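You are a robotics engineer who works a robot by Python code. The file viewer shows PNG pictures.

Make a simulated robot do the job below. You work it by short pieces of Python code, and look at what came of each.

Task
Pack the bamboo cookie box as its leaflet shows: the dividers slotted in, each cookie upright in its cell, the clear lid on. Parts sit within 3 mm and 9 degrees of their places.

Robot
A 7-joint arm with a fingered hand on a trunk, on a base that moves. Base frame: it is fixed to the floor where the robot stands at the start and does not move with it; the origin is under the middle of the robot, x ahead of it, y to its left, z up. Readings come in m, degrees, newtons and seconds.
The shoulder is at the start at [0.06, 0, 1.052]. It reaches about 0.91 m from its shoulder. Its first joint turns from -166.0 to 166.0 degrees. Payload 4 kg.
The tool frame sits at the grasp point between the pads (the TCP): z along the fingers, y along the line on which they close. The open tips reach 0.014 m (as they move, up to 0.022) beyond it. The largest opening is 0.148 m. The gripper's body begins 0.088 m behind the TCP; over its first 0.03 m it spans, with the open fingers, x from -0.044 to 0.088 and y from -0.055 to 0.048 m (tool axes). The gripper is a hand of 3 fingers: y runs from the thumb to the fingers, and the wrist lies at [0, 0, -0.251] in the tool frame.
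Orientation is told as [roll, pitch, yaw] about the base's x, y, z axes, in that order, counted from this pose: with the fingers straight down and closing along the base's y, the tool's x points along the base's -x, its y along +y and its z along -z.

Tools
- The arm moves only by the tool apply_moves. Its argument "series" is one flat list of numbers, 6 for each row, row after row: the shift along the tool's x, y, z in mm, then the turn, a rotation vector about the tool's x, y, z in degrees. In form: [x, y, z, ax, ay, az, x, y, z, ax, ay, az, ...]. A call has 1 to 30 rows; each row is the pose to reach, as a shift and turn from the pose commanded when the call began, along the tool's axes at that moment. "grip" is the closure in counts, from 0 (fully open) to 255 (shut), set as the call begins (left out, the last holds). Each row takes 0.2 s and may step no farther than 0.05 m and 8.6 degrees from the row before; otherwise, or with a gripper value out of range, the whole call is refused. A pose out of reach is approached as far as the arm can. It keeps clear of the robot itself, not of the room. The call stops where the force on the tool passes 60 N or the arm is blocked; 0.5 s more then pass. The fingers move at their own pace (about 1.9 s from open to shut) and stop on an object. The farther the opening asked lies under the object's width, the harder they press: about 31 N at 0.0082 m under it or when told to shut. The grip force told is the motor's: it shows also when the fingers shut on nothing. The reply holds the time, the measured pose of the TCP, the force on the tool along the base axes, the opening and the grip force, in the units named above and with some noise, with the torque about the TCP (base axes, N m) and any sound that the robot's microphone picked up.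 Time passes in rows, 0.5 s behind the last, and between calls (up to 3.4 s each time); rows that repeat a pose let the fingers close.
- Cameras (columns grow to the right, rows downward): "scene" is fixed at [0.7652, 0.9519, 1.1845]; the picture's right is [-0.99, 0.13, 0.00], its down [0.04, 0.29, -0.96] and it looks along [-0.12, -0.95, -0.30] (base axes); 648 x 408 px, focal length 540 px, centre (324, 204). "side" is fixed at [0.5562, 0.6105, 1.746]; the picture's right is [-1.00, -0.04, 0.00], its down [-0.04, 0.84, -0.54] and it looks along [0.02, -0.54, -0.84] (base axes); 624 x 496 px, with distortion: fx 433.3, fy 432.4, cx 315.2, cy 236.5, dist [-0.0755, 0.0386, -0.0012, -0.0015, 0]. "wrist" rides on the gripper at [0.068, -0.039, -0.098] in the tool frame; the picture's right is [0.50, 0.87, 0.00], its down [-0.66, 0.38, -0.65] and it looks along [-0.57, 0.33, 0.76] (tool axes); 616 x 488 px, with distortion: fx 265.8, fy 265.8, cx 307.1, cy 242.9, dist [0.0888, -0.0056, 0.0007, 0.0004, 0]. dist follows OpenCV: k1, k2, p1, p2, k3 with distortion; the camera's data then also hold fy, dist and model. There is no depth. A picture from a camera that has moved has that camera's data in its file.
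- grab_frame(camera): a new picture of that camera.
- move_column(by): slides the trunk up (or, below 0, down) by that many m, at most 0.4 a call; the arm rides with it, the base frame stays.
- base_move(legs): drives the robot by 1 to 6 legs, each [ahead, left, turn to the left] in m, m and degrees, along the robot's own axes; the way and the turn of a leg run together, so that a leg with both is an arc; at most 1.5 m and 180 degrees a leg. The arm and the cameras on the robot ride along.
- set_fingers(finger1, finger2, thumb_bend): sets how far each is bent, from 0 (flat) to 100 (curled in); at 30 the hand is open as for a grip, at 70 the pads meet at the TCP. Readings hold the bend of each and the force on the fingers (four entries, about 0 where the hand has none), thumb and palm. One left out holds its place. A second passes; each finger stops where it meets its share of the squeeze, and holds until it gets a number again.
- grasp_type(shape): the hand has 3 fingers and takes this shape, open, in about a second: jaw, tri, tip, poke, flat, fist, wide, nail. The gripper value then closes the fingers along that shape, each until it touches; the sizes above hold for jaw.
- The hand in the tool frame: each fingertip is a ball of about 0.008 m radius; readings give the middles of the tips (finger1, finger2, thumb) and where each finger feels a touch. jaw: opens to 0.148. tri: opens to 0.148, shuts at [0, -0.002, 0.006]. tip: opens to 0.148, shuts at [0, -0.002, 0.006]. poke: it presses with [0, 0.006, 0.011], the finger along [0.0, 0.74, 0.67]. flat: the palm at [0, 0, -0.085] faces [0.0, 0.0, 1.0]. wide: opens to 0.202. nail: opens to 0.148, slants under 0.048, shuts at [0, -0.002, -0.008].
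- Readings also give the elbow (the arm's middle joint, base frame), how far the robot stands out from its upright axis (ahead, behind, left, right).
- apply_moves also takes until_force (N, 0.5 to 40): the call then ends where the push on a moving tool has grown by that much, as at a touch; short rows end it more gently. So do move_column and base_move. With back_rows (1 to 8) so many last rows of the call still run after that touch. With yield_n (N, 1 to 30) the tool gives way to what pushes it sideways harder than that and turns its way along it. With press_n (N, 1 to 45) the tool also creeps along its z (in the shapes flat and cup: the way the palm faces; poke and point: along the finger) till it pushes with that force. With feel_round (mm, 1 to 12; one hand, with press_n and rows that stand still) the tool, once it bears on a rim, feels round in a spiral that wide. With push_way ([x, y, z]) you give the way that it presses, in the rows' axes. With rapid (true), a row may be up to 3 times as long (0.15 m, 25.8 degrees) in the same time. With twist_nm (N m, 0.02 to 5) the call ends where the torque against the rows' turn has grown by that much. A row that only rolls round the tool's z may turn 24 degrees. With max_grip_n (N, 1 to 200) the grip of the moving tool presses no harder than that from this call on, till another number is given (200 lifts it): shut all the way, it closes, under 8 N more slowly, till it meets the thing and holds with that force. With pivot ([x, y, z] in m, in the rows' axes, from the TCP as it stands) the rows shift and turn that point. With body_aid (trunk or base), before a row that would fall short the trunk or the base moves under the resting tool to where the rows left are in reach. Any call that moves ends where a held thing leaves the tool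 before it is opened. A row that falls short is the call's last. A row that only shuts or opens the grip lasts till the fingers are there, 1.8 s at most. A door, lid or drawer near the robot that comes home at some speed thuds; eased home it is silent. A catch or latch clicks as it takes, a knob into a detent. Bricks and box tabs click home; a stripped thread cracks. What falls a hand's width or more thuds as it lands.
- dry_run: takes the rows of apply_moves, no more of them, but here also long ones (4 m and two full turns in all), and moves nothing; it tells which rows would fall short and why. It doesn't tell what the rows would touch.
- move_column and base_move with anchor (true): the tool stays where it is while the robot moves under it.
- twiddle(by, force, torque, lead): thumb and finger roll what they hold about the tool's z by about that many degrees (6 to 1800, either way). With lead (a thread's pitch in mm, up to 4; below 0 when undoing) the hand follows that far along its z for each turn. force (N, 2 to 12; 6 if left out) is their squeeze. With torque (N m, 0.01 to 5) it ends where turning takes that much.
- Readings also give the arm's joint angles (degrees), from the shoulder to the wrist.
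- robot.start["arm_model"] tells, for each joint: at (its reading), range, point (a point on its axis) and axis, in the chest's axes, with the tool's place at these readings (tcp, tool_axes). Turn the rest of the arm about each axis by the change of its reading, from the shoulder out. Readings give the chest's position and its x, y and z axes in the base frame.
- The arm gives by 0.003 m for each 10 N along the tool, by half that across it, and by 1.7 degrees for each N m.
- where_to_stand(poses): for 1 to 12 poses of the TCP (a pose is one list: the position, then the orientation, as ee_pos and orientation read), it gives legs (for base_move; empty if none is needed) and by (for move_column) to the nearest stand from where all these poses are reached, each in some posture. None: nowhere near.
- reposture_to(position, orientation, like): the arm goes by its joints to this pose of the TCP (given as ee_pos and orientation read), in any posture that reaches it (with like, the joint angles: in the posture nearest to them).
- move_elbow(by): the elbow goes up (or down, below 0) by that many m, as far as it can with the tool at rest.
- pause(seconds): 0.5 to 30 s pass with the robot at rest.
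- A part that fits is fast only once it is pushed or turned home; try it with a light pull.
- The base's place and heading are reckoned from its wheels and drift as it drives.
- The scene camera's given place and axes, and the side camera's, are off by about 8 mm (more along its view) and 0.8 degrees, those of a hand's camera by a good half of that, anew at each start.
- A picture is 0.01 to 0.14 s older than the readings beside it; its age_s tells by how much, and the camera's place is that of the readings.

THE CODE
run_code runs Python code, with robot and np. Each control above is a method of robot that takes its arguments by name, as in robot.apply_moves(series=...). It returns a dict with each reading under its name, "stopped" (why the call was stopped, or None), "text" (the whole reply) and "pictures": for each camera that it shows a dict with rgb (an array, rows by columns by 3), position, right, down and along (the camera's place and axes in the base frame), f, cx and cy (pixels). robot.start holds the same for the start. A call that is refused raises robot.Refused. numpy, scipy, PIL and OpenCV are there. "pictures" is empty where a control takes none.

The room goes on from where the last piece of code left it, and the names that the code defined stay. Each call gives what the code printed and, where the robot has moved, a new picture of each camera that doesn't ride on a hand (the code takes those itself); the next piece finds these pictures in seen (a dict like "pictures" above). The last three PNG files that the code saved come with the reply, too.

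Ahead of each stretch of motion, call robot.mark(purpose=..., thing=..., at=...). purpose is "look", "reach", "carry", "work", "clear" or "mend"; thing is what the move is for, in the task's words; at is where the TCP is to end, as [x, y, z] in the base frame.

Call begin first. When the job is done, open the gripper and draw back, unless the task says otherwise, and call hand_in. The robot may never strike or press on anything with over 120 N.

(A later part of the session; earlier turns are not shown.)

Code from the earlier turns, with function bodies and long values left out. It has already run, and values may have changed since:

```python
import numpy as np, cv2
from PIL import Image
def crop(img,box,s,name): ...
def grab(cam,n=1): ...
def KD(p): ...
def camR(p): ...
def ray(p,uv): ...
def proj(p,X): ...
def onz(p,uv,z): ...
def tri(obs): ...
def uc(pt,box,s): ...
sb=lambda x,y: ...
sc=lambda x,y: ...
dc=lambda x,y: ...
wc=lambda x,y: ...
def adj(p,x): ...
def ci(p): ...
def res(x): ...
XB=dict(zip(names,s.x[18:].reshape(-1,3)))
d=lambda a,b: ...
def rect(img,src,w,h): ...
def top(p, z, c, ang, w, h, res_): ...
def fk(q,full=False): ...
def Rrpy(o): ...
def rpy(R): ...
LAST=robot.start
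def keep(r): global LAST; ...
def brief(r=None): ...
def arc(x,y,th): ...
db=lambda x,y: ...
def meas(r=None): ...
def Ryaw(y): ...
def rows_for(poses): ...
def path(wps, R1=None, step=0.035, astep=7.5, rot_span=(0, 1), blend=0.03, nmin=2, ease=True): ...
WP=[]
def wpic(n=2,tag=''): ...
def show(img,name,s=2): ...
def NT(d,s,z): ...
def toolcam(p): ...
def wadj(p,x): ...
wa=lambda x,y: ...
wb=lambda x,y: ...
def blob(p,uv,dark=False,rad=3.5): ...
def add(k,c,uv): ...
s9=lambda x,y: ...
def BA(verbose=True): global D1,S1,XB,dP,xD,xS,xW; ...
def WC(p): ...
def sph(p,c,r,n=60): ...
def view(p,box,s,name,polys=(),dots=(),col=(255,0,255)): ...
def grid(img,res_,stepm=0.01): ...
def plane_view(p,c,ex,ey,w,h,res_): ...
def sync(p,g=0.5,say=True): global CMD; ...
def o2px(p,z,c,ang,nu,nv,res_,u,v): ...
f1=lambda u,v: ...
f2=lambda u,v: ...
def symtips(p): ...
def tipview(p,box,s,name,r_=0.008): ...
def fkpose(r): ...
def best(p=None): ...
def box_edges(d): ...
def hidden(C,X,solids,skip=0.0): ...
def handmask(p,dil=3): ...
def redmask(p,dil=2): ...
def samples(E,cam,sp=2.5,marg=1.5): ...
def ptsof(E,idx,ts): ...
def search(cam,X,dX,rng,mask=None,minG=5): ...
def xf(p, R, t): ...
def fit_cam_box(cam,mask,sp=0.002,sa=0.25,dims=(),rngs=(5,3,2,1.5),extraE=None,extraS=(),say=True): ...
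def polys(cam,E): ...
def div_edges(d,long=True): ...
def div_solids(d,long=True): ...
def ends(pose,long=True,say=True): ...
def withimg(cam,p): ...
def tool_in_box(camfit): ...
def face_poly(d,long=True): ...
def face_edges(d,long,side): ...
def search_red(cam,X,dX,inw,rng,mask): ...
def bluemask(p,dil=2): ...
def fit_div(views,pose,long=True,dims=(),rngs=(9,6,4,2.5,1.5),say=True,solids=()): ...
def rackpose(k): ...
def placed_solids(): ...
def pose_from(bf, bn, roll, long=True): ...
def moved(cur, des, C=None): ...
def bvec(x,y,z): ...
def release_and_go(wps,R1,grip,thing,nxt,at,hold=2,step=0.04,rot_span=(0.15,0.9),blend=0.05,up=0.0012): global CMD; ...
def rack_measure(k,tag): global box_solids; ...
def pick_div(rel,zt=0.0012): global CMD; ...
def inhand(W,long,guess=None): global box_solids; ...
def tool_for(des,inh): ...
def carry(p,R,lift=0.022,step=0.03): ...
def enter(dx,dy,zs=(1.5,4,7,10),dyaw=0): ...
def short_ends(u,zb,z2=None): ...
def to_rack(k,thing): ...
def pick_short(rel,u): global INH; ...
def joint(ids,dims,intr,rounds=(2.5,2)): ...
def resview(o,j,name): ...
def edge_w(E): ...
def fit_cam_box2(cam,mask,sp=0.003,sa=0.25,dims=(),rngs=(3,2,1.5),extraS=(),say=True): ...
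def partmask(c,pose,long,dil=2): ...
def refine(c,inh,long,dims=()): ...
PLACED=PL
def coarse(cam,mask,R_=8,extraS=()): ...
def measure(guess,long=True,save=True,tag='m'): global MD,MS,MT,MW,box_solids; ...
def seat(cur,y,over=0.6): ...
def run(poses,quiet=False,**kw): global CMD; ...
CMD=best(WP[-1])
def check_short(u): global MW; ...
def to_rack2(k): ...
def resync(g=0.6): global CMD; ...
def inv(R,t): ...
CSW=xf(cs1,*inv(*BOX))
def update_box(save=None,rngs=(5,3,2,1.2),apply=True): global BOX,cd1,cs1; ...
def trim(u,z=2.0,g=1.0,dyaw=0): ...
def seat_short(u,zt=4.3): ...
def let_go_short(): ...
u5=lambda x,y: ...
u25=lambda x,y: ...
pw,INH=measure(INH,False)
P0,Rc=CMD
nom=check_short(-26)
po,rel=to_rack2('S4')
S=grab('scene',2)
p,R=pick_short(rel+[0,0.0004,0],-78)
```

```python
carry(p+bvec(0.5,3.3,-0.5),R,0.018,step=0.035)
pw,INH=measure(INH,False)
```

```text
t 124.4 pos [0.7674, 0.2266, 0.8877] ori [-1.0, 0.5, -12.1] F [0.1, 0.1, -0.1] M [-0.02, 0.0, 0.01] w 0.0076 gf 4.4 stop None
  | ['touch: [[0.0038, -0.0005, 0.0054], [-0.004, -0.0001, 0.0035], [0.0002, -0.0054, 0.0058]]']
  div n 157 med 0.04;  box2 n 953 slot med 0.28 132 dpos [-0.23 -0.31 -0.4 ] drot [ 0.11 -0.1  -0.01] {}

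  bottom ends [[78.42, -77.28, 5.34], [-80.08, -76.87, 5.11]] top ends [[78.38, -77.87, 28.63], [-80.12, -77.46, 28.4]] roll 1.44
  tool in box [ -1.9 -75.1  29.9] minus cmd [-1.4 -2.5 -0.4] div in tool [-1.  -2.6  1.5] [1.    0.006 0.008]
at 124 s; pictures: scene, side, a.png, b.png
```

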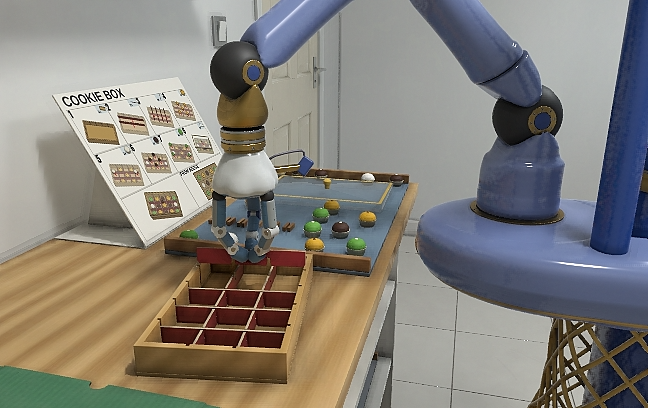

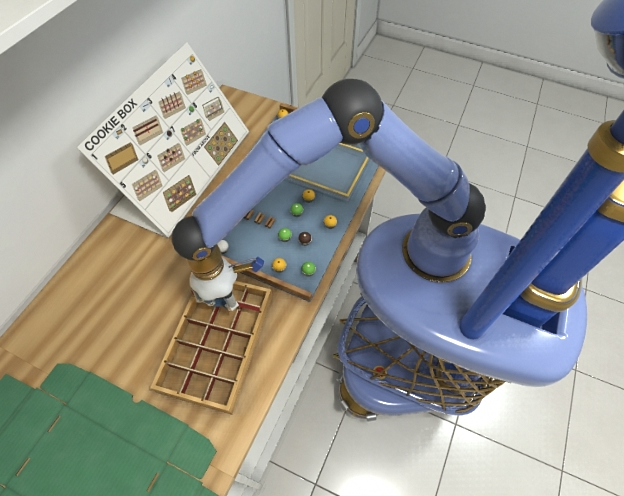

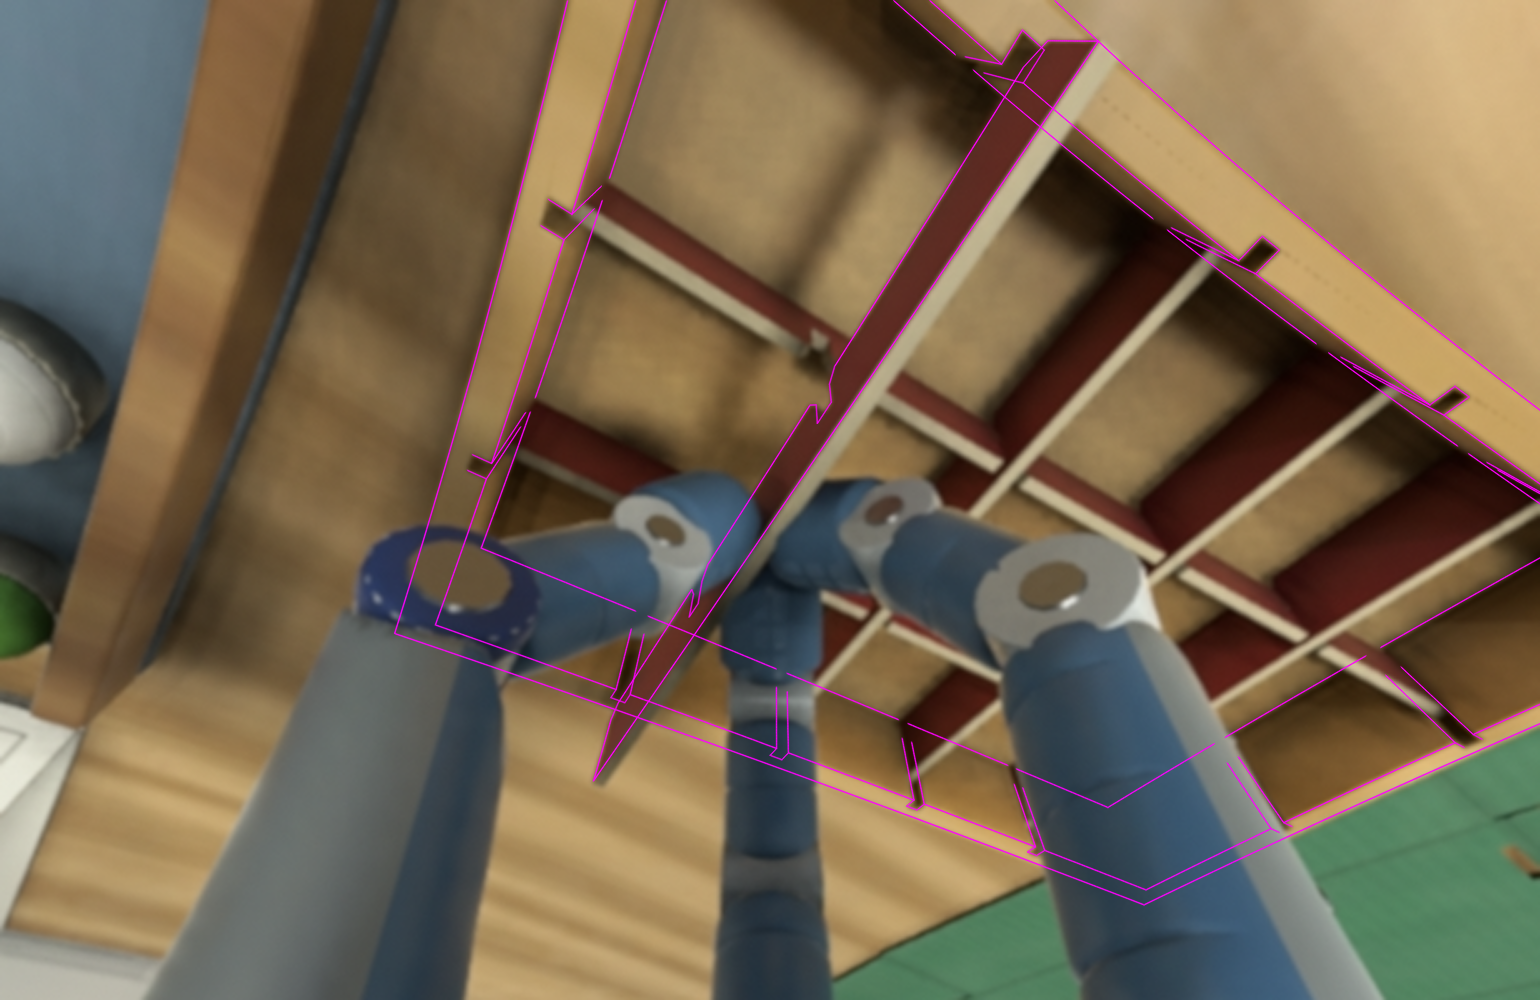

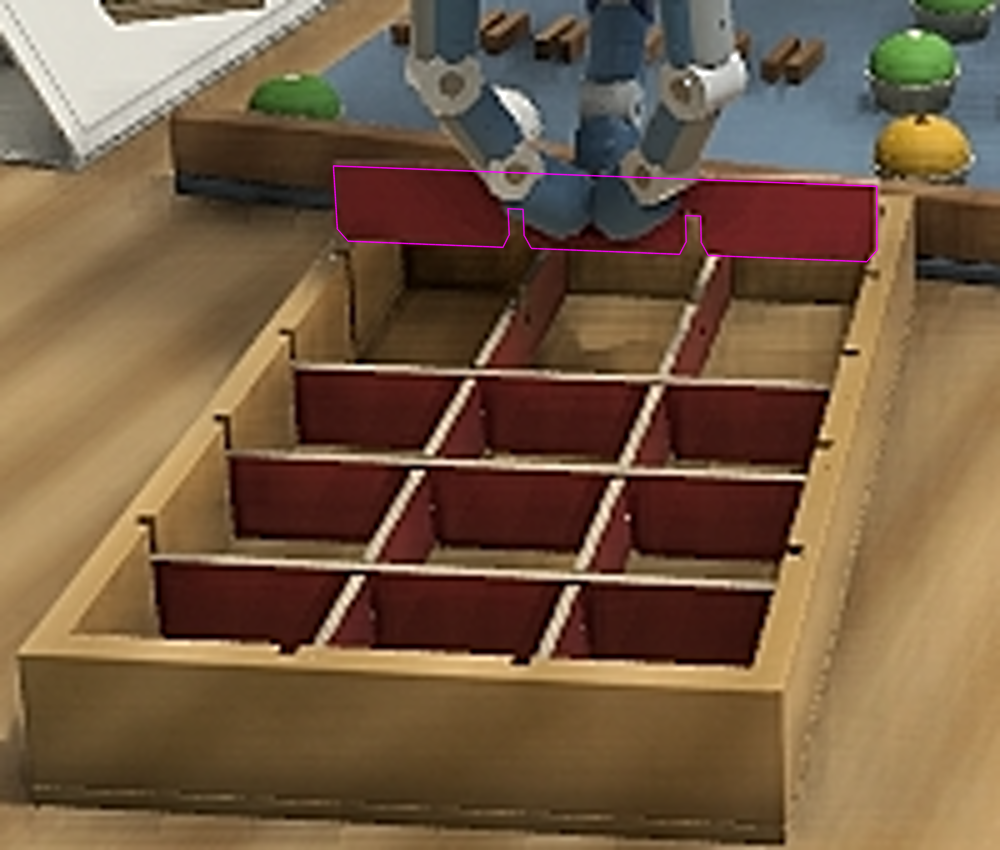

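```python
robot.mark(purpose='work',thing='short divider',at=(CMD[0]+[0,0,-0.034]).tolist())
trim(-78,2.0,0.85,-0.42)
pw,INH=measure(INH,False)
```

```text
t 125.3 pos [0.7674, 0.225, 0.8841] ori [-2.2, 0.4, -12.1] F [0.0, 0.0, -0.6] M [-0.02, 0.0, 0.01] w 0.0076 gf 4.9 stop None
  | ['touch: [[0.0037, -0.0002, 0.0051], [-0.0037, 0.0005, 0.0038], [0.0, -0.0049, 0.0055]]']
  div n 132 med 0.03;  box2 n 962 slot med 0.25 125 dpos [-0.28 -0.19 -0.32] drot [ 0.07 -0.11 -0.03] {}

  bottom ends [[78.81, -78.6, 2.87], [-79.69, -77.82, 2.33]] top ends [[78.73, -78.72, 26.17], [-79.77, -77.95, 25.63]] roll 0.31
  tool in box [ -1.5 -75.7  27.2] minus cmd [-1.8 -2.8  0.2] div in tool [-1.  -2.6  1.4] [1.    0.007 0.008]
at 125 s; pictures: scene, side, a.png, b.png
```

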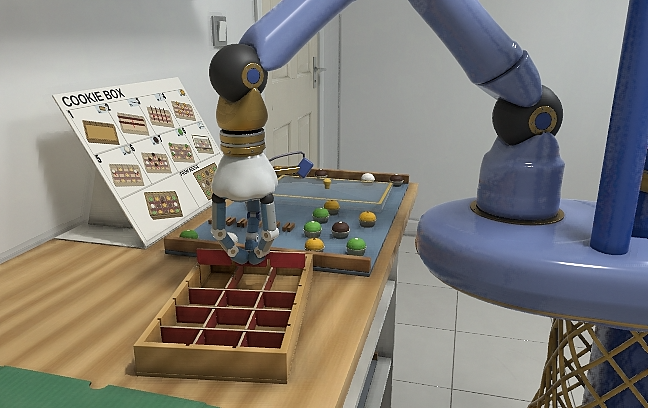

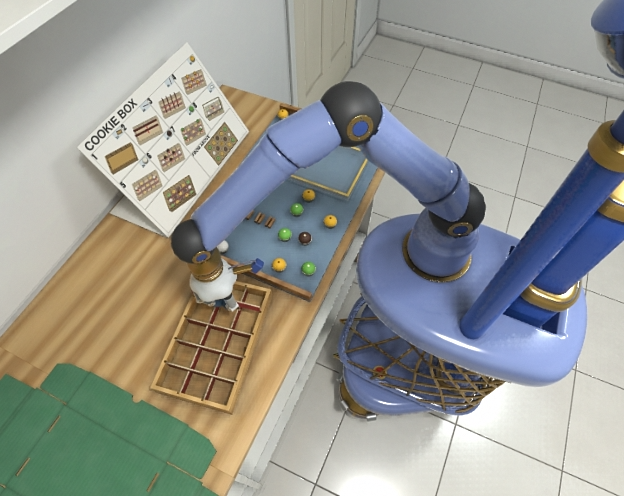

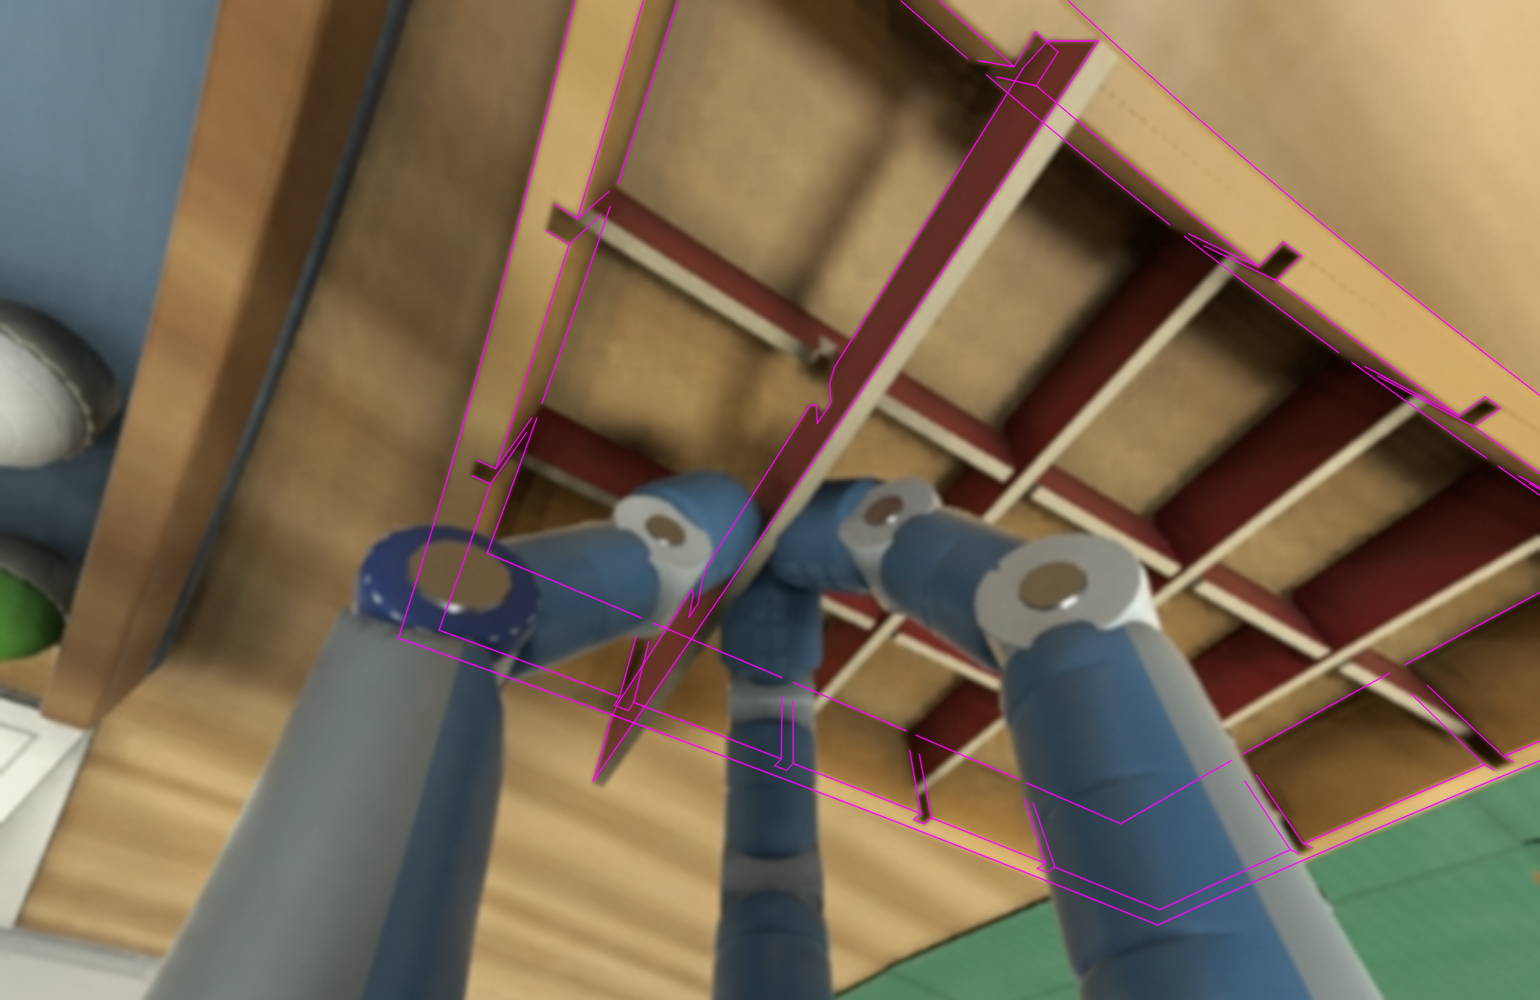

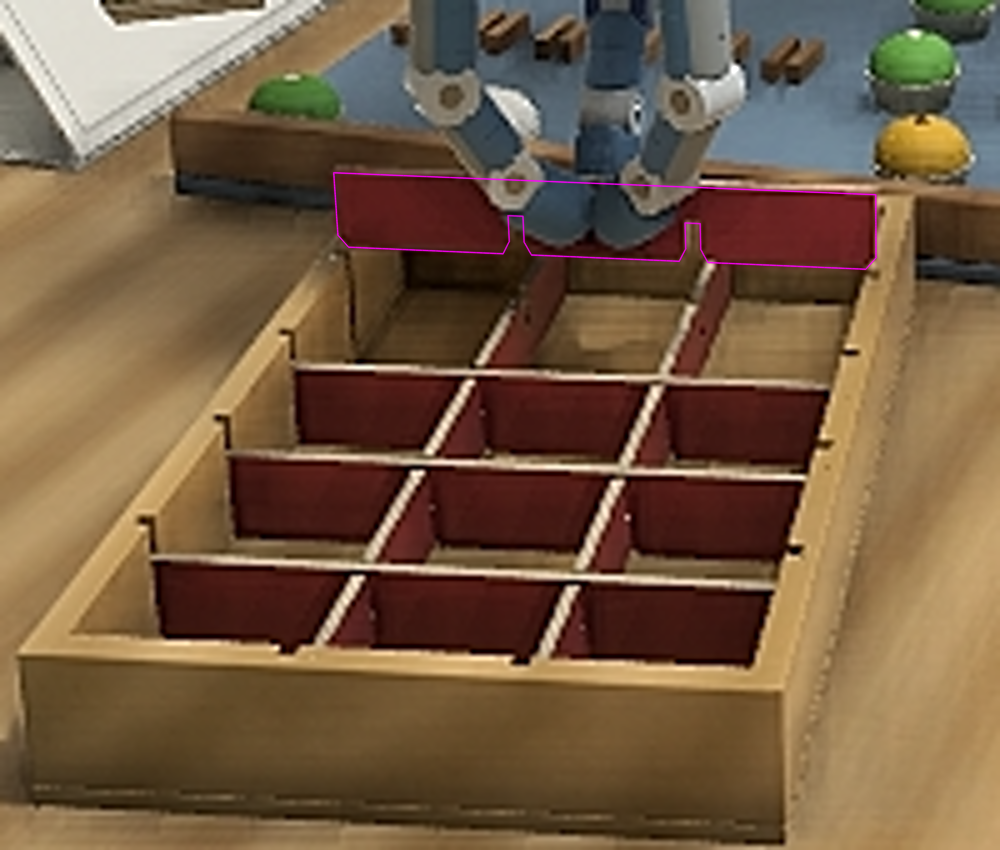

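```python
enter(0.4,0.2,zs=(0.6,1.8,4.5,8),dyaw=0.25)
pw,INH=measure(INH,False)
```

```text
t 126.4 pos [0.7673, 0.2258, 0.8764] ori [-2.3, 0.4, -11.5] F [-0.7, 0.0, -0.1] M [-0.03, -0.01, 0.01] w 0.0079 gf 5.8 stop None
  | ['touch: [[0.0026, 0.0007, 0.0048], [-0.0033, 0.0013, 0.0038], [0.0001, -0.0053, 0.0054]]']
  div n 115 med 0.04;  box2 n 965 slot med 0.29 126 dpos [-0.27 -0.21 -0.36] drot [ 0.08 -0.12 -0.03] {}

  bottom ends [[79.02, -76.73, -6.29], [-79.47, -78.24, -5.41]] top ends [[79.15, -76.89, 17.01], [-79.34, -78.4, 17.89]] roll 0.39
  tool in box [ -1.2 -75.5  18.9] minus cmd [-1.8 -2.9 -0. ] div in tool [-1.1 -2.1  1.6] [ 1.     0.001 -0.   ]
at 126 s; pictures: scene, side, a.png, b.png
```

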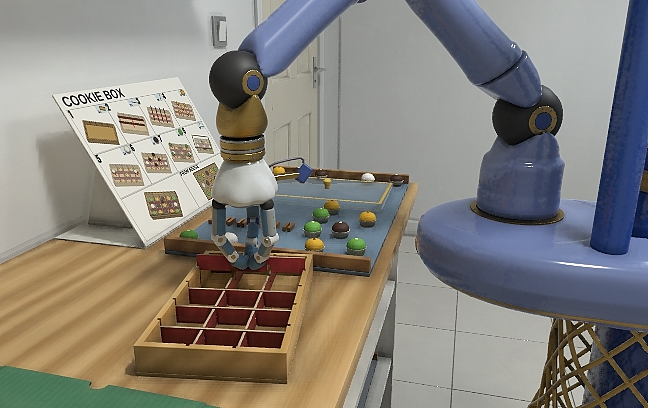

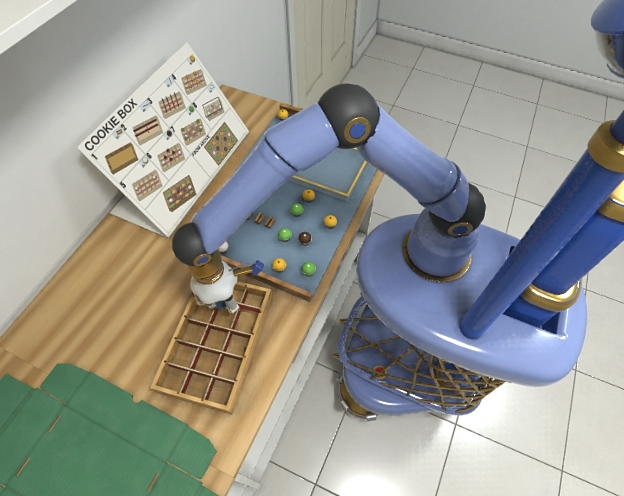

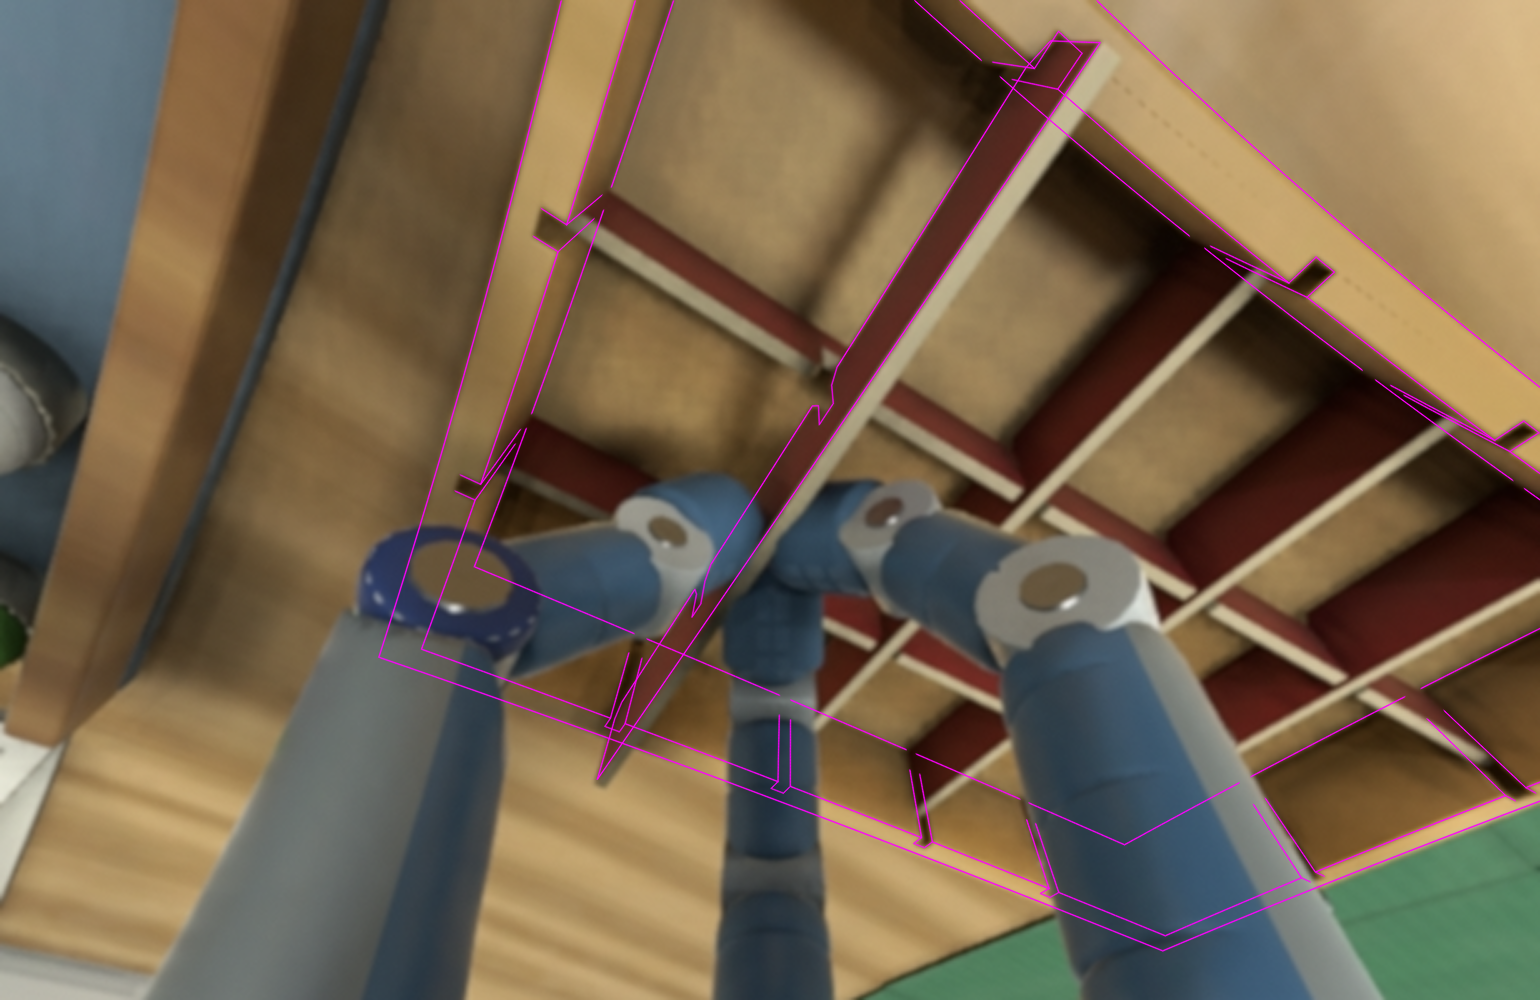

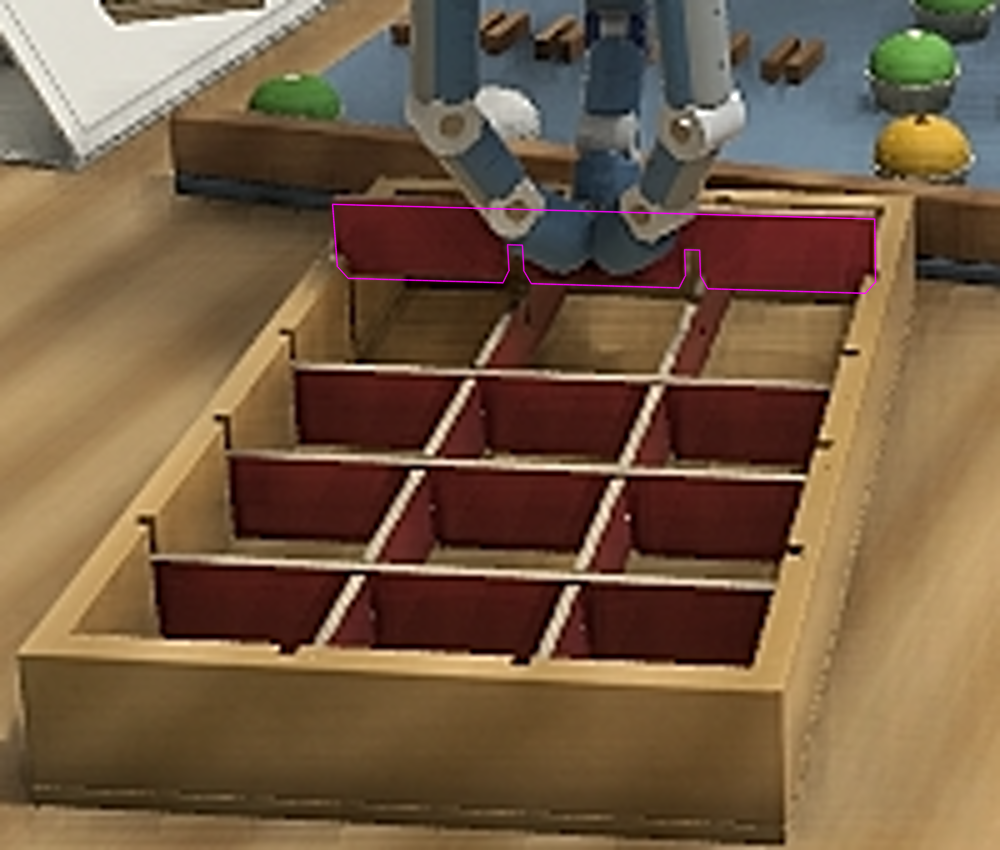

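```python
pw=pose_from([79.0,-77.4,-6.2],[-79.5,-78.2,-5.5],0.39)
ok=seat_short(-78,3.2); print(ok, LAST['fingertips'], LAST['finger forces'])
if ok:
    P0,Rc=CMD
    robot.mark(purpose='clear',thing='short divider',at=(P0+[0,0,0.033]).tolist())
    run([(P0+[0,0,z],Rc) for z in(0.0003,0.0008,0.0015)],grip=224)
    print(LAST['fingertips'],LAST['finger forces'])
W=wpic(3,'rel'); view(W,(100,0,560,360),3,'a.png')
S=grab('scene',2); view(S,(130,235,330,385),7,'b.png')
```

```text
t 128.1 pos [0.7677, 0.2247, 0.8564] ori [-2.8, 0.4, -12.3] F [-0.5, -0.5, -0.2] M [0.0, 0.02, -0.01] w 0.0079 gf 5.8 stop None
  | ['touch: [[0.0027, 0.0014, 0.0035], [-0.0023, 0.0005, 0.0041], [0.0001, -0.0047, 0.0042]]']
True [[0.0063, 0.0045, 0.0045], [-0.0059, 0.0046, 0.0038], [0.0001, -0.0102, 0.0048]] [4.7, 4.9, 0.0, 0.0, 5.2, 0.1]
t 130.0 pos [0.7685, 0.2255, 0.8563] ori [-2.7, 0.4, -12.2] F [-2.4, 1.5, 0.9] M [0.05, -0.01, -0.01] w 0.0183 gf 0.0 stop None
  | ['touch: [-, [-0.0235, 0.0107, 0.0069], -]']
[[0.0146, 0.0091, 0.0059], [-0.0147, 0.0076, 0.005], [0.0003, -0.017, 0.0061]] [0.1, 1.3, 0.1, 0.1, 0.0, 0.0]
at 130 s; pictures: scene, side, a.png, b.png
```

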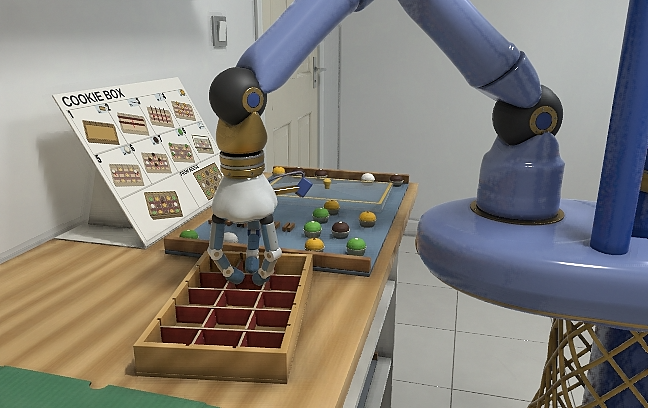

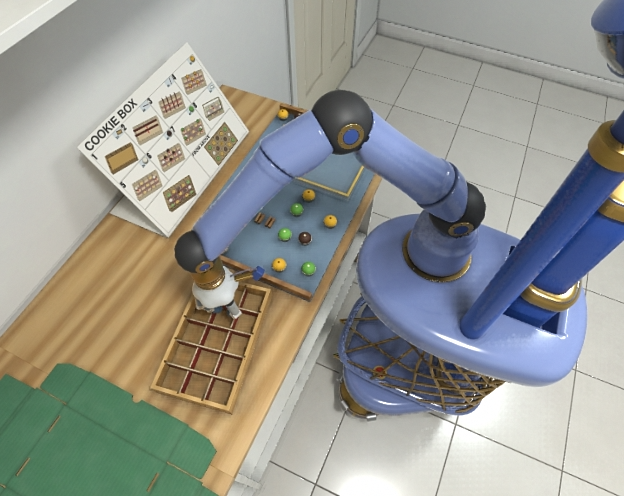

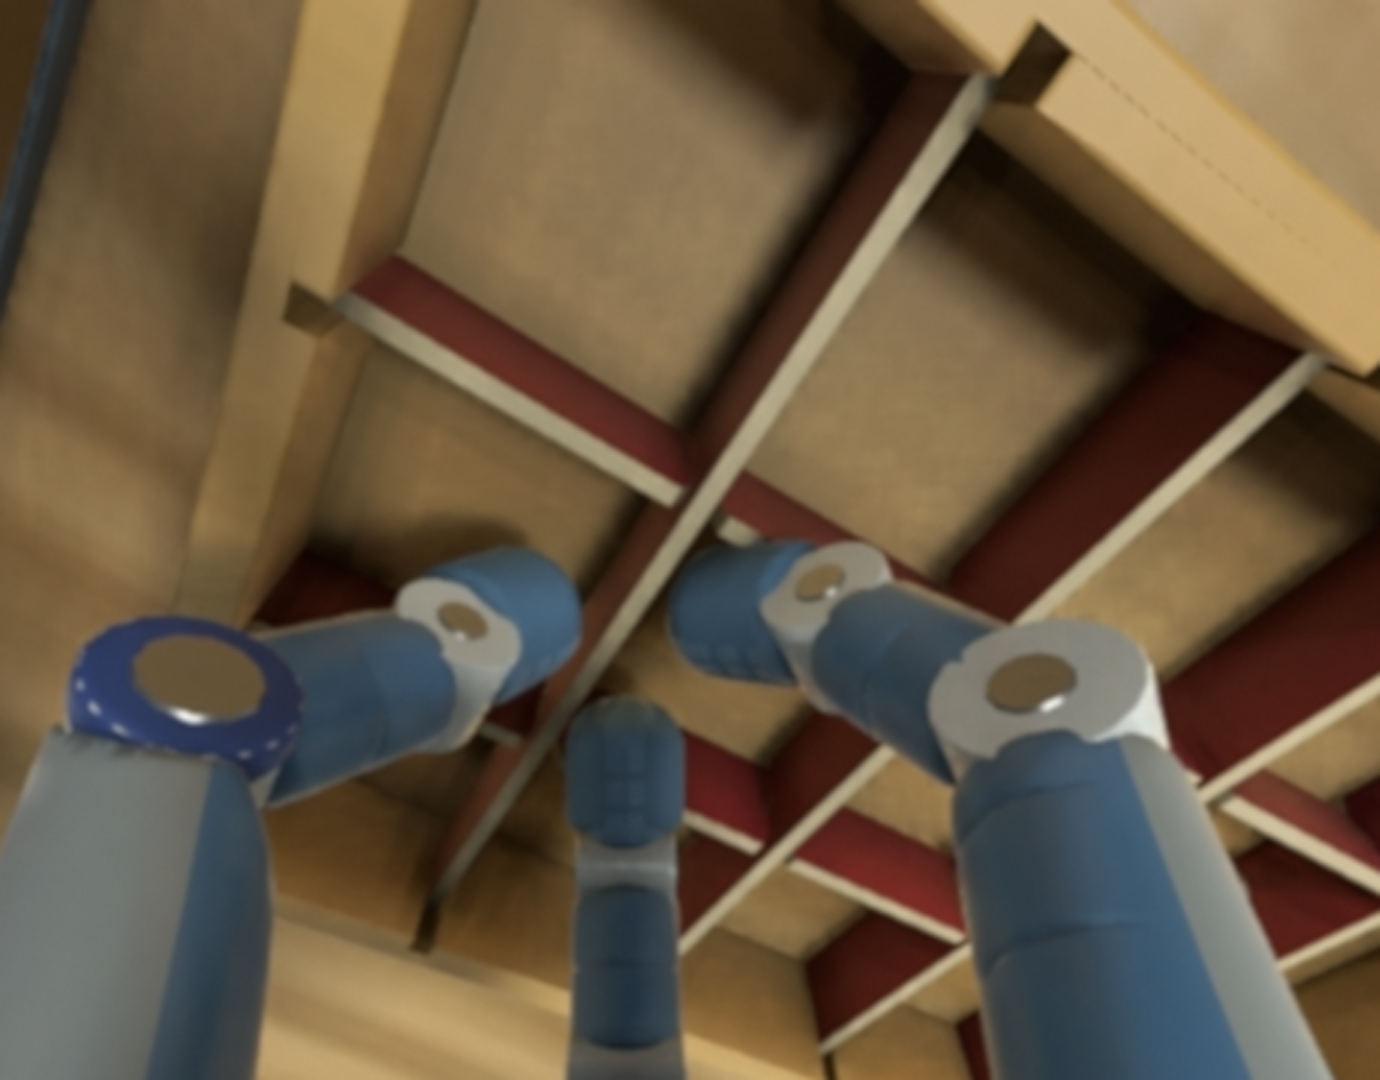

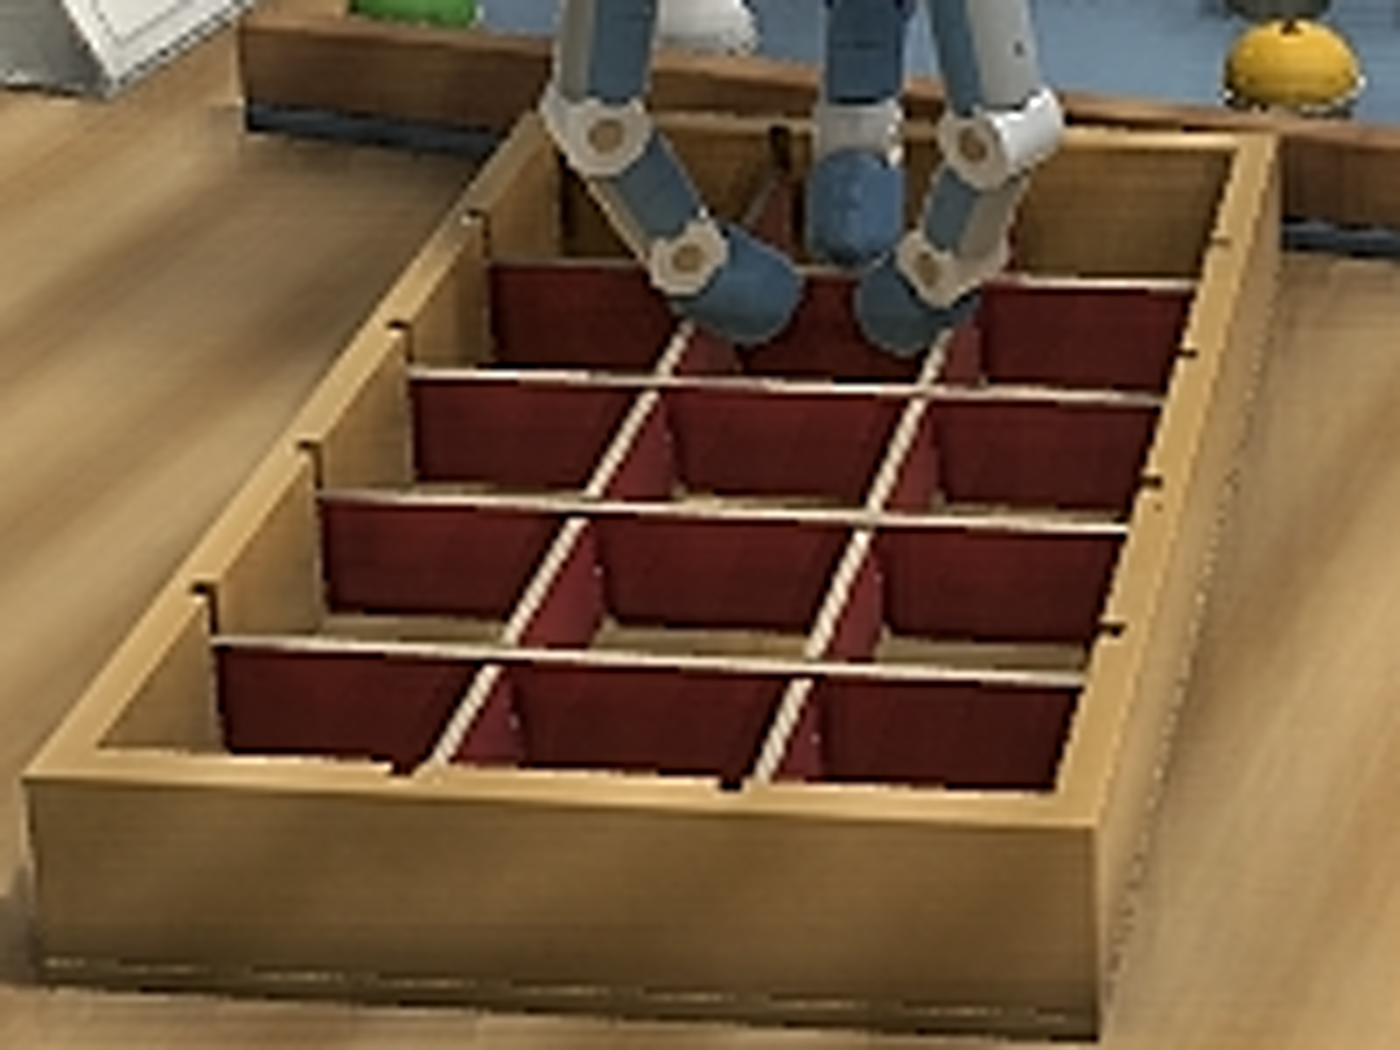

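```python
print([(i,w['tag'],np.round(w['tool'][0],3).tolist()) for i,w in enumerate(WP)])
ims=[]
for i,w in enumerate(WP):
    ims.append(cv2.putText(cv2.resize(w['rgb'],(231,183)),str(i),(5,25),0,0.8,(255,255,255),2))
while len(ims)%7: ims.append(np.zeros_like(ims[0]))
Image.fromarray(np.vstack([np.hstack(ims[i:i+7]) for i in range(0,len(ims),7)])).save('a.png')
```

```text
[(0, 'stand', [0.41, -0.19, 1.09]), (1, 'overL1', [0.688, -0.042, 0.95]), (2, 'L1near', [0.699, -0.019, 0.873]), (3, 'L1grip', [0.698, -0.024, 0.85]), (4, 'L1open', [0.698, -0.024, 0.852]), (5, 'L1grip2', [0.7, -0.021, 0.852]), (6, 'L1lift', [0.7, -0.021, 0.905]), (7, 'L1box', [0.808, 0.29, 0.905]), (8, 'm', [0.808, 0.29, 0.905]), (9, 'm', [0.807, 0.292, 0.886]), (10, 'm', [0.806, 0.294, 0.876]), (11, 'm', [0.806, 0.294, 0.849]), (12, 'L2near', [0.727, -0.032, 0.878]), (13, 'L2grip', [0.727, -0.033, 0.852]), (14, 'L2lift', [0.726, -0.033, 0.897]), (15, 'm', [0.757, 0.302, 0.888]), (16, 'm', [0.754, 0.3, 0.884]), (17, 'm', [0.754, 0.3, 0.873]), (18, 'm', [0.754, 0.299, 0.868]), (19, 'm', [0.755, 0.3, 0.847]), (20, 'S1near', [0.756, -0.044, 0.876]), (21, 'Slift', [0.757, -0.045, 0.897]), (22, 'm', [0.796, 0.374, 0.889]), (23, 'm', [0.799, 0.378, 0.883]), (24, 'm', [0.798, 0.377, 0.876]), (25, 'm', [0.798, 0.377, 0.876]), (26, 'm', [0.797, 0.38, 0.851]), (27, 'chk', [0.798, 0.379, 0.885]), (28, 'S2near', [0.787, -0.054, 0.876]), (29, 'Slift', [0.785, -0.058, 0.896]), (30, 'm', [0.785, 0.328, 0.887]), (31, 'm', [0.787, 0.326, 0.883]), (32, 'm', [0.786, 0.325, 0.881]), (33, 'm', [0.786, 0.327, 0.876]), (34, 'chk', [0.785, 0.327, 0.887]), (35, 'S3near', [0.812, -0.066, 0.874]), (36, 'Slift', [0.81, -0.068, 0.897]), (37, 'm', [0.779, 0.274, 0.886]), (38, 'm', [0.779, 0.276, 0.883]), (39, 'm', [0.777, 0.276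, 0.875]), (40, 'chk', [0.778, 0.279, 0.886]), (41, 'm', [0.778, 0.279, 0.886]), (42, 'regrip', [0.781, 0.277, 0.866]), (43, 'm', [0.782, 0.277, 0.903]), (44, 'm', [0.778, 0.276, 0.887]), (45, 'm', [0.779, 0.277, 0.883]), (46, 'm', [0.779, 0.277, 0.874]), (47, 'rel', [0.776, 0.277, 0.854]), (48, 'chk', [0.779, 0.277, 0.887]), (49, 'S4near', [0.839, -0.078, 0.874]), (50, 'Slift', [0.84, -0.08, 0.898]), (51, 'm', [0.767, 0.227, 0.888]), (52, 'm', [0.767, 0.225, 0.884]), (53, 'm', [0.767, 0.226, 0.876]), (54, 'rel', [0.768, 0.226, 0.856])]
at 130 s; pictures: a.png
```

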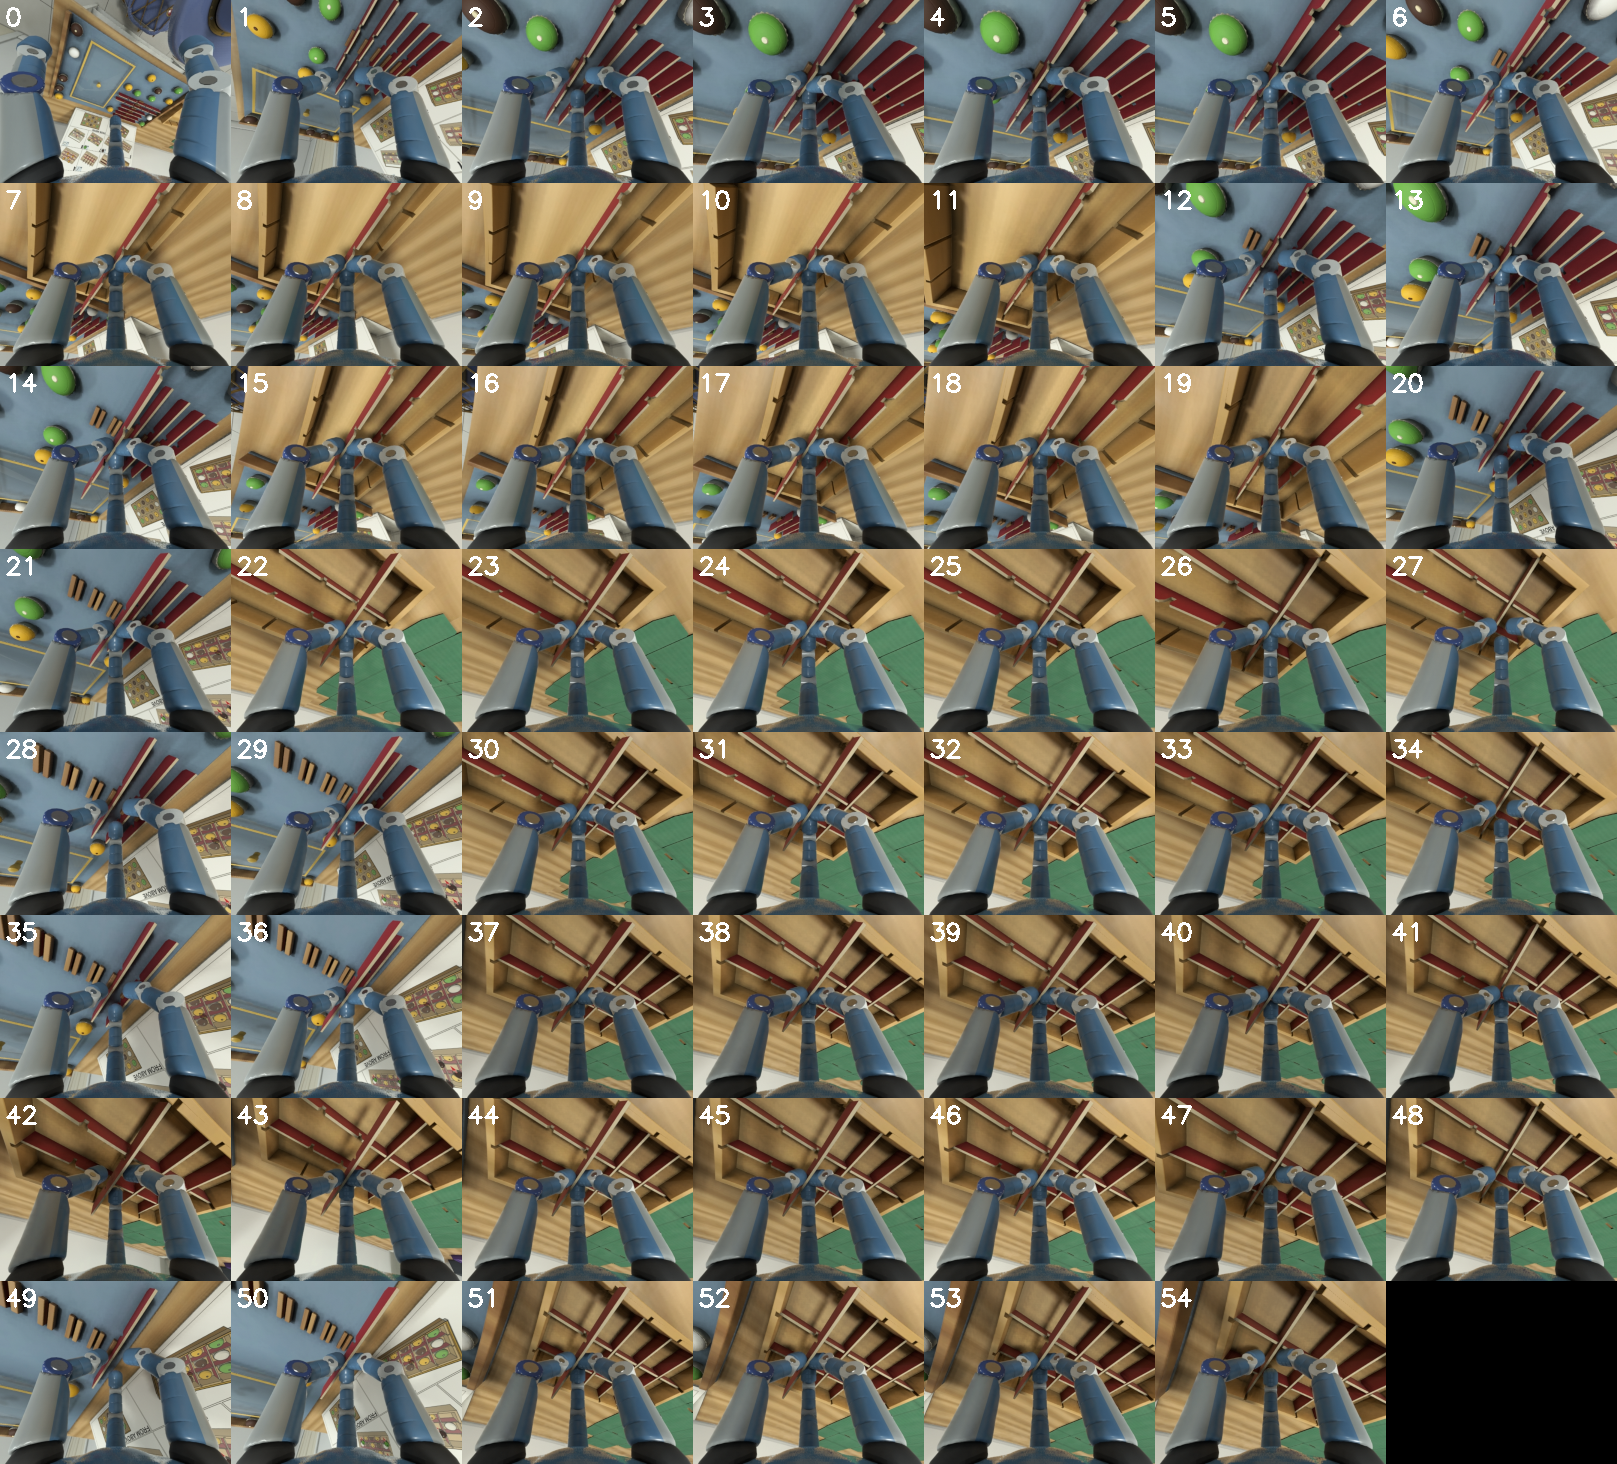

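```python
def lookat(p,c,half=0.024,n=400):
    # virtual pinhole camera at p's place, aimed at c, with z up; returns camera dict with image
    v=np.array(c)-p['position']; d=np.linalg.norm(v); v/=d
    r=np.cross(v,[0,0,1.]); r/=np.linalg.norm(r); dn=np.cross(v,r); f=n/2*d/half
    yy,xx=np.mgrid[0:n,0:n]; D=v+((xx.ravel()-(n-1)/2)/f)[:,None]*r+((yy.ravel()-(n-1)/2)/f)[:,None]*dn
    uv=proj(p,p['position']+D*d).astype(np.float32)
    img=cv2.remap(p['rgb'],uv[:,0].reshape(n,n),uv[:,1].reshape(n,n),cv2.INTER_CUBIC)
    return dict(rgb=img,position=p['position'],right=r,down=dn,along=v,f=f,cx=(n-1)/2,cy=(n-1)/2,el=np.degrees(np.arcsin(-v[2])),d=d)
S=withimg(CSW,grab('scene',8))
L=[(WC(WP[3]),'g2'),(WC(WP[6]),'g2'),(WC(WP[13]),'g3'),(WC(WP[20]),'g3'),(WC(WP[21]),'g3'),(WC(WP[21]),'y2'),(WC(WP[1]),'y1'),(WC(WP[35]),'y4'),(S,'g2'),(S,'y1'),(S,'b1'),(S,'y3')]
ims=[]
for p_,k in L:
    q=lookat(p_,np.r_[XB[k][:2],0.842]); im=q['rgb'].copy()
    cv2.putText(im,'%s el %.0f d %.0f'%(k,q['el'],q['d']*1000),(5,20),0,0.6,(255,255,255),1); ims.append(im)
Image.fromarray(np.vstack([np.hstack(ims[i:i+4]) for i in range(0,12,4)])).save('a.png')
```

```text
at 130 s; pictures: a.png
```

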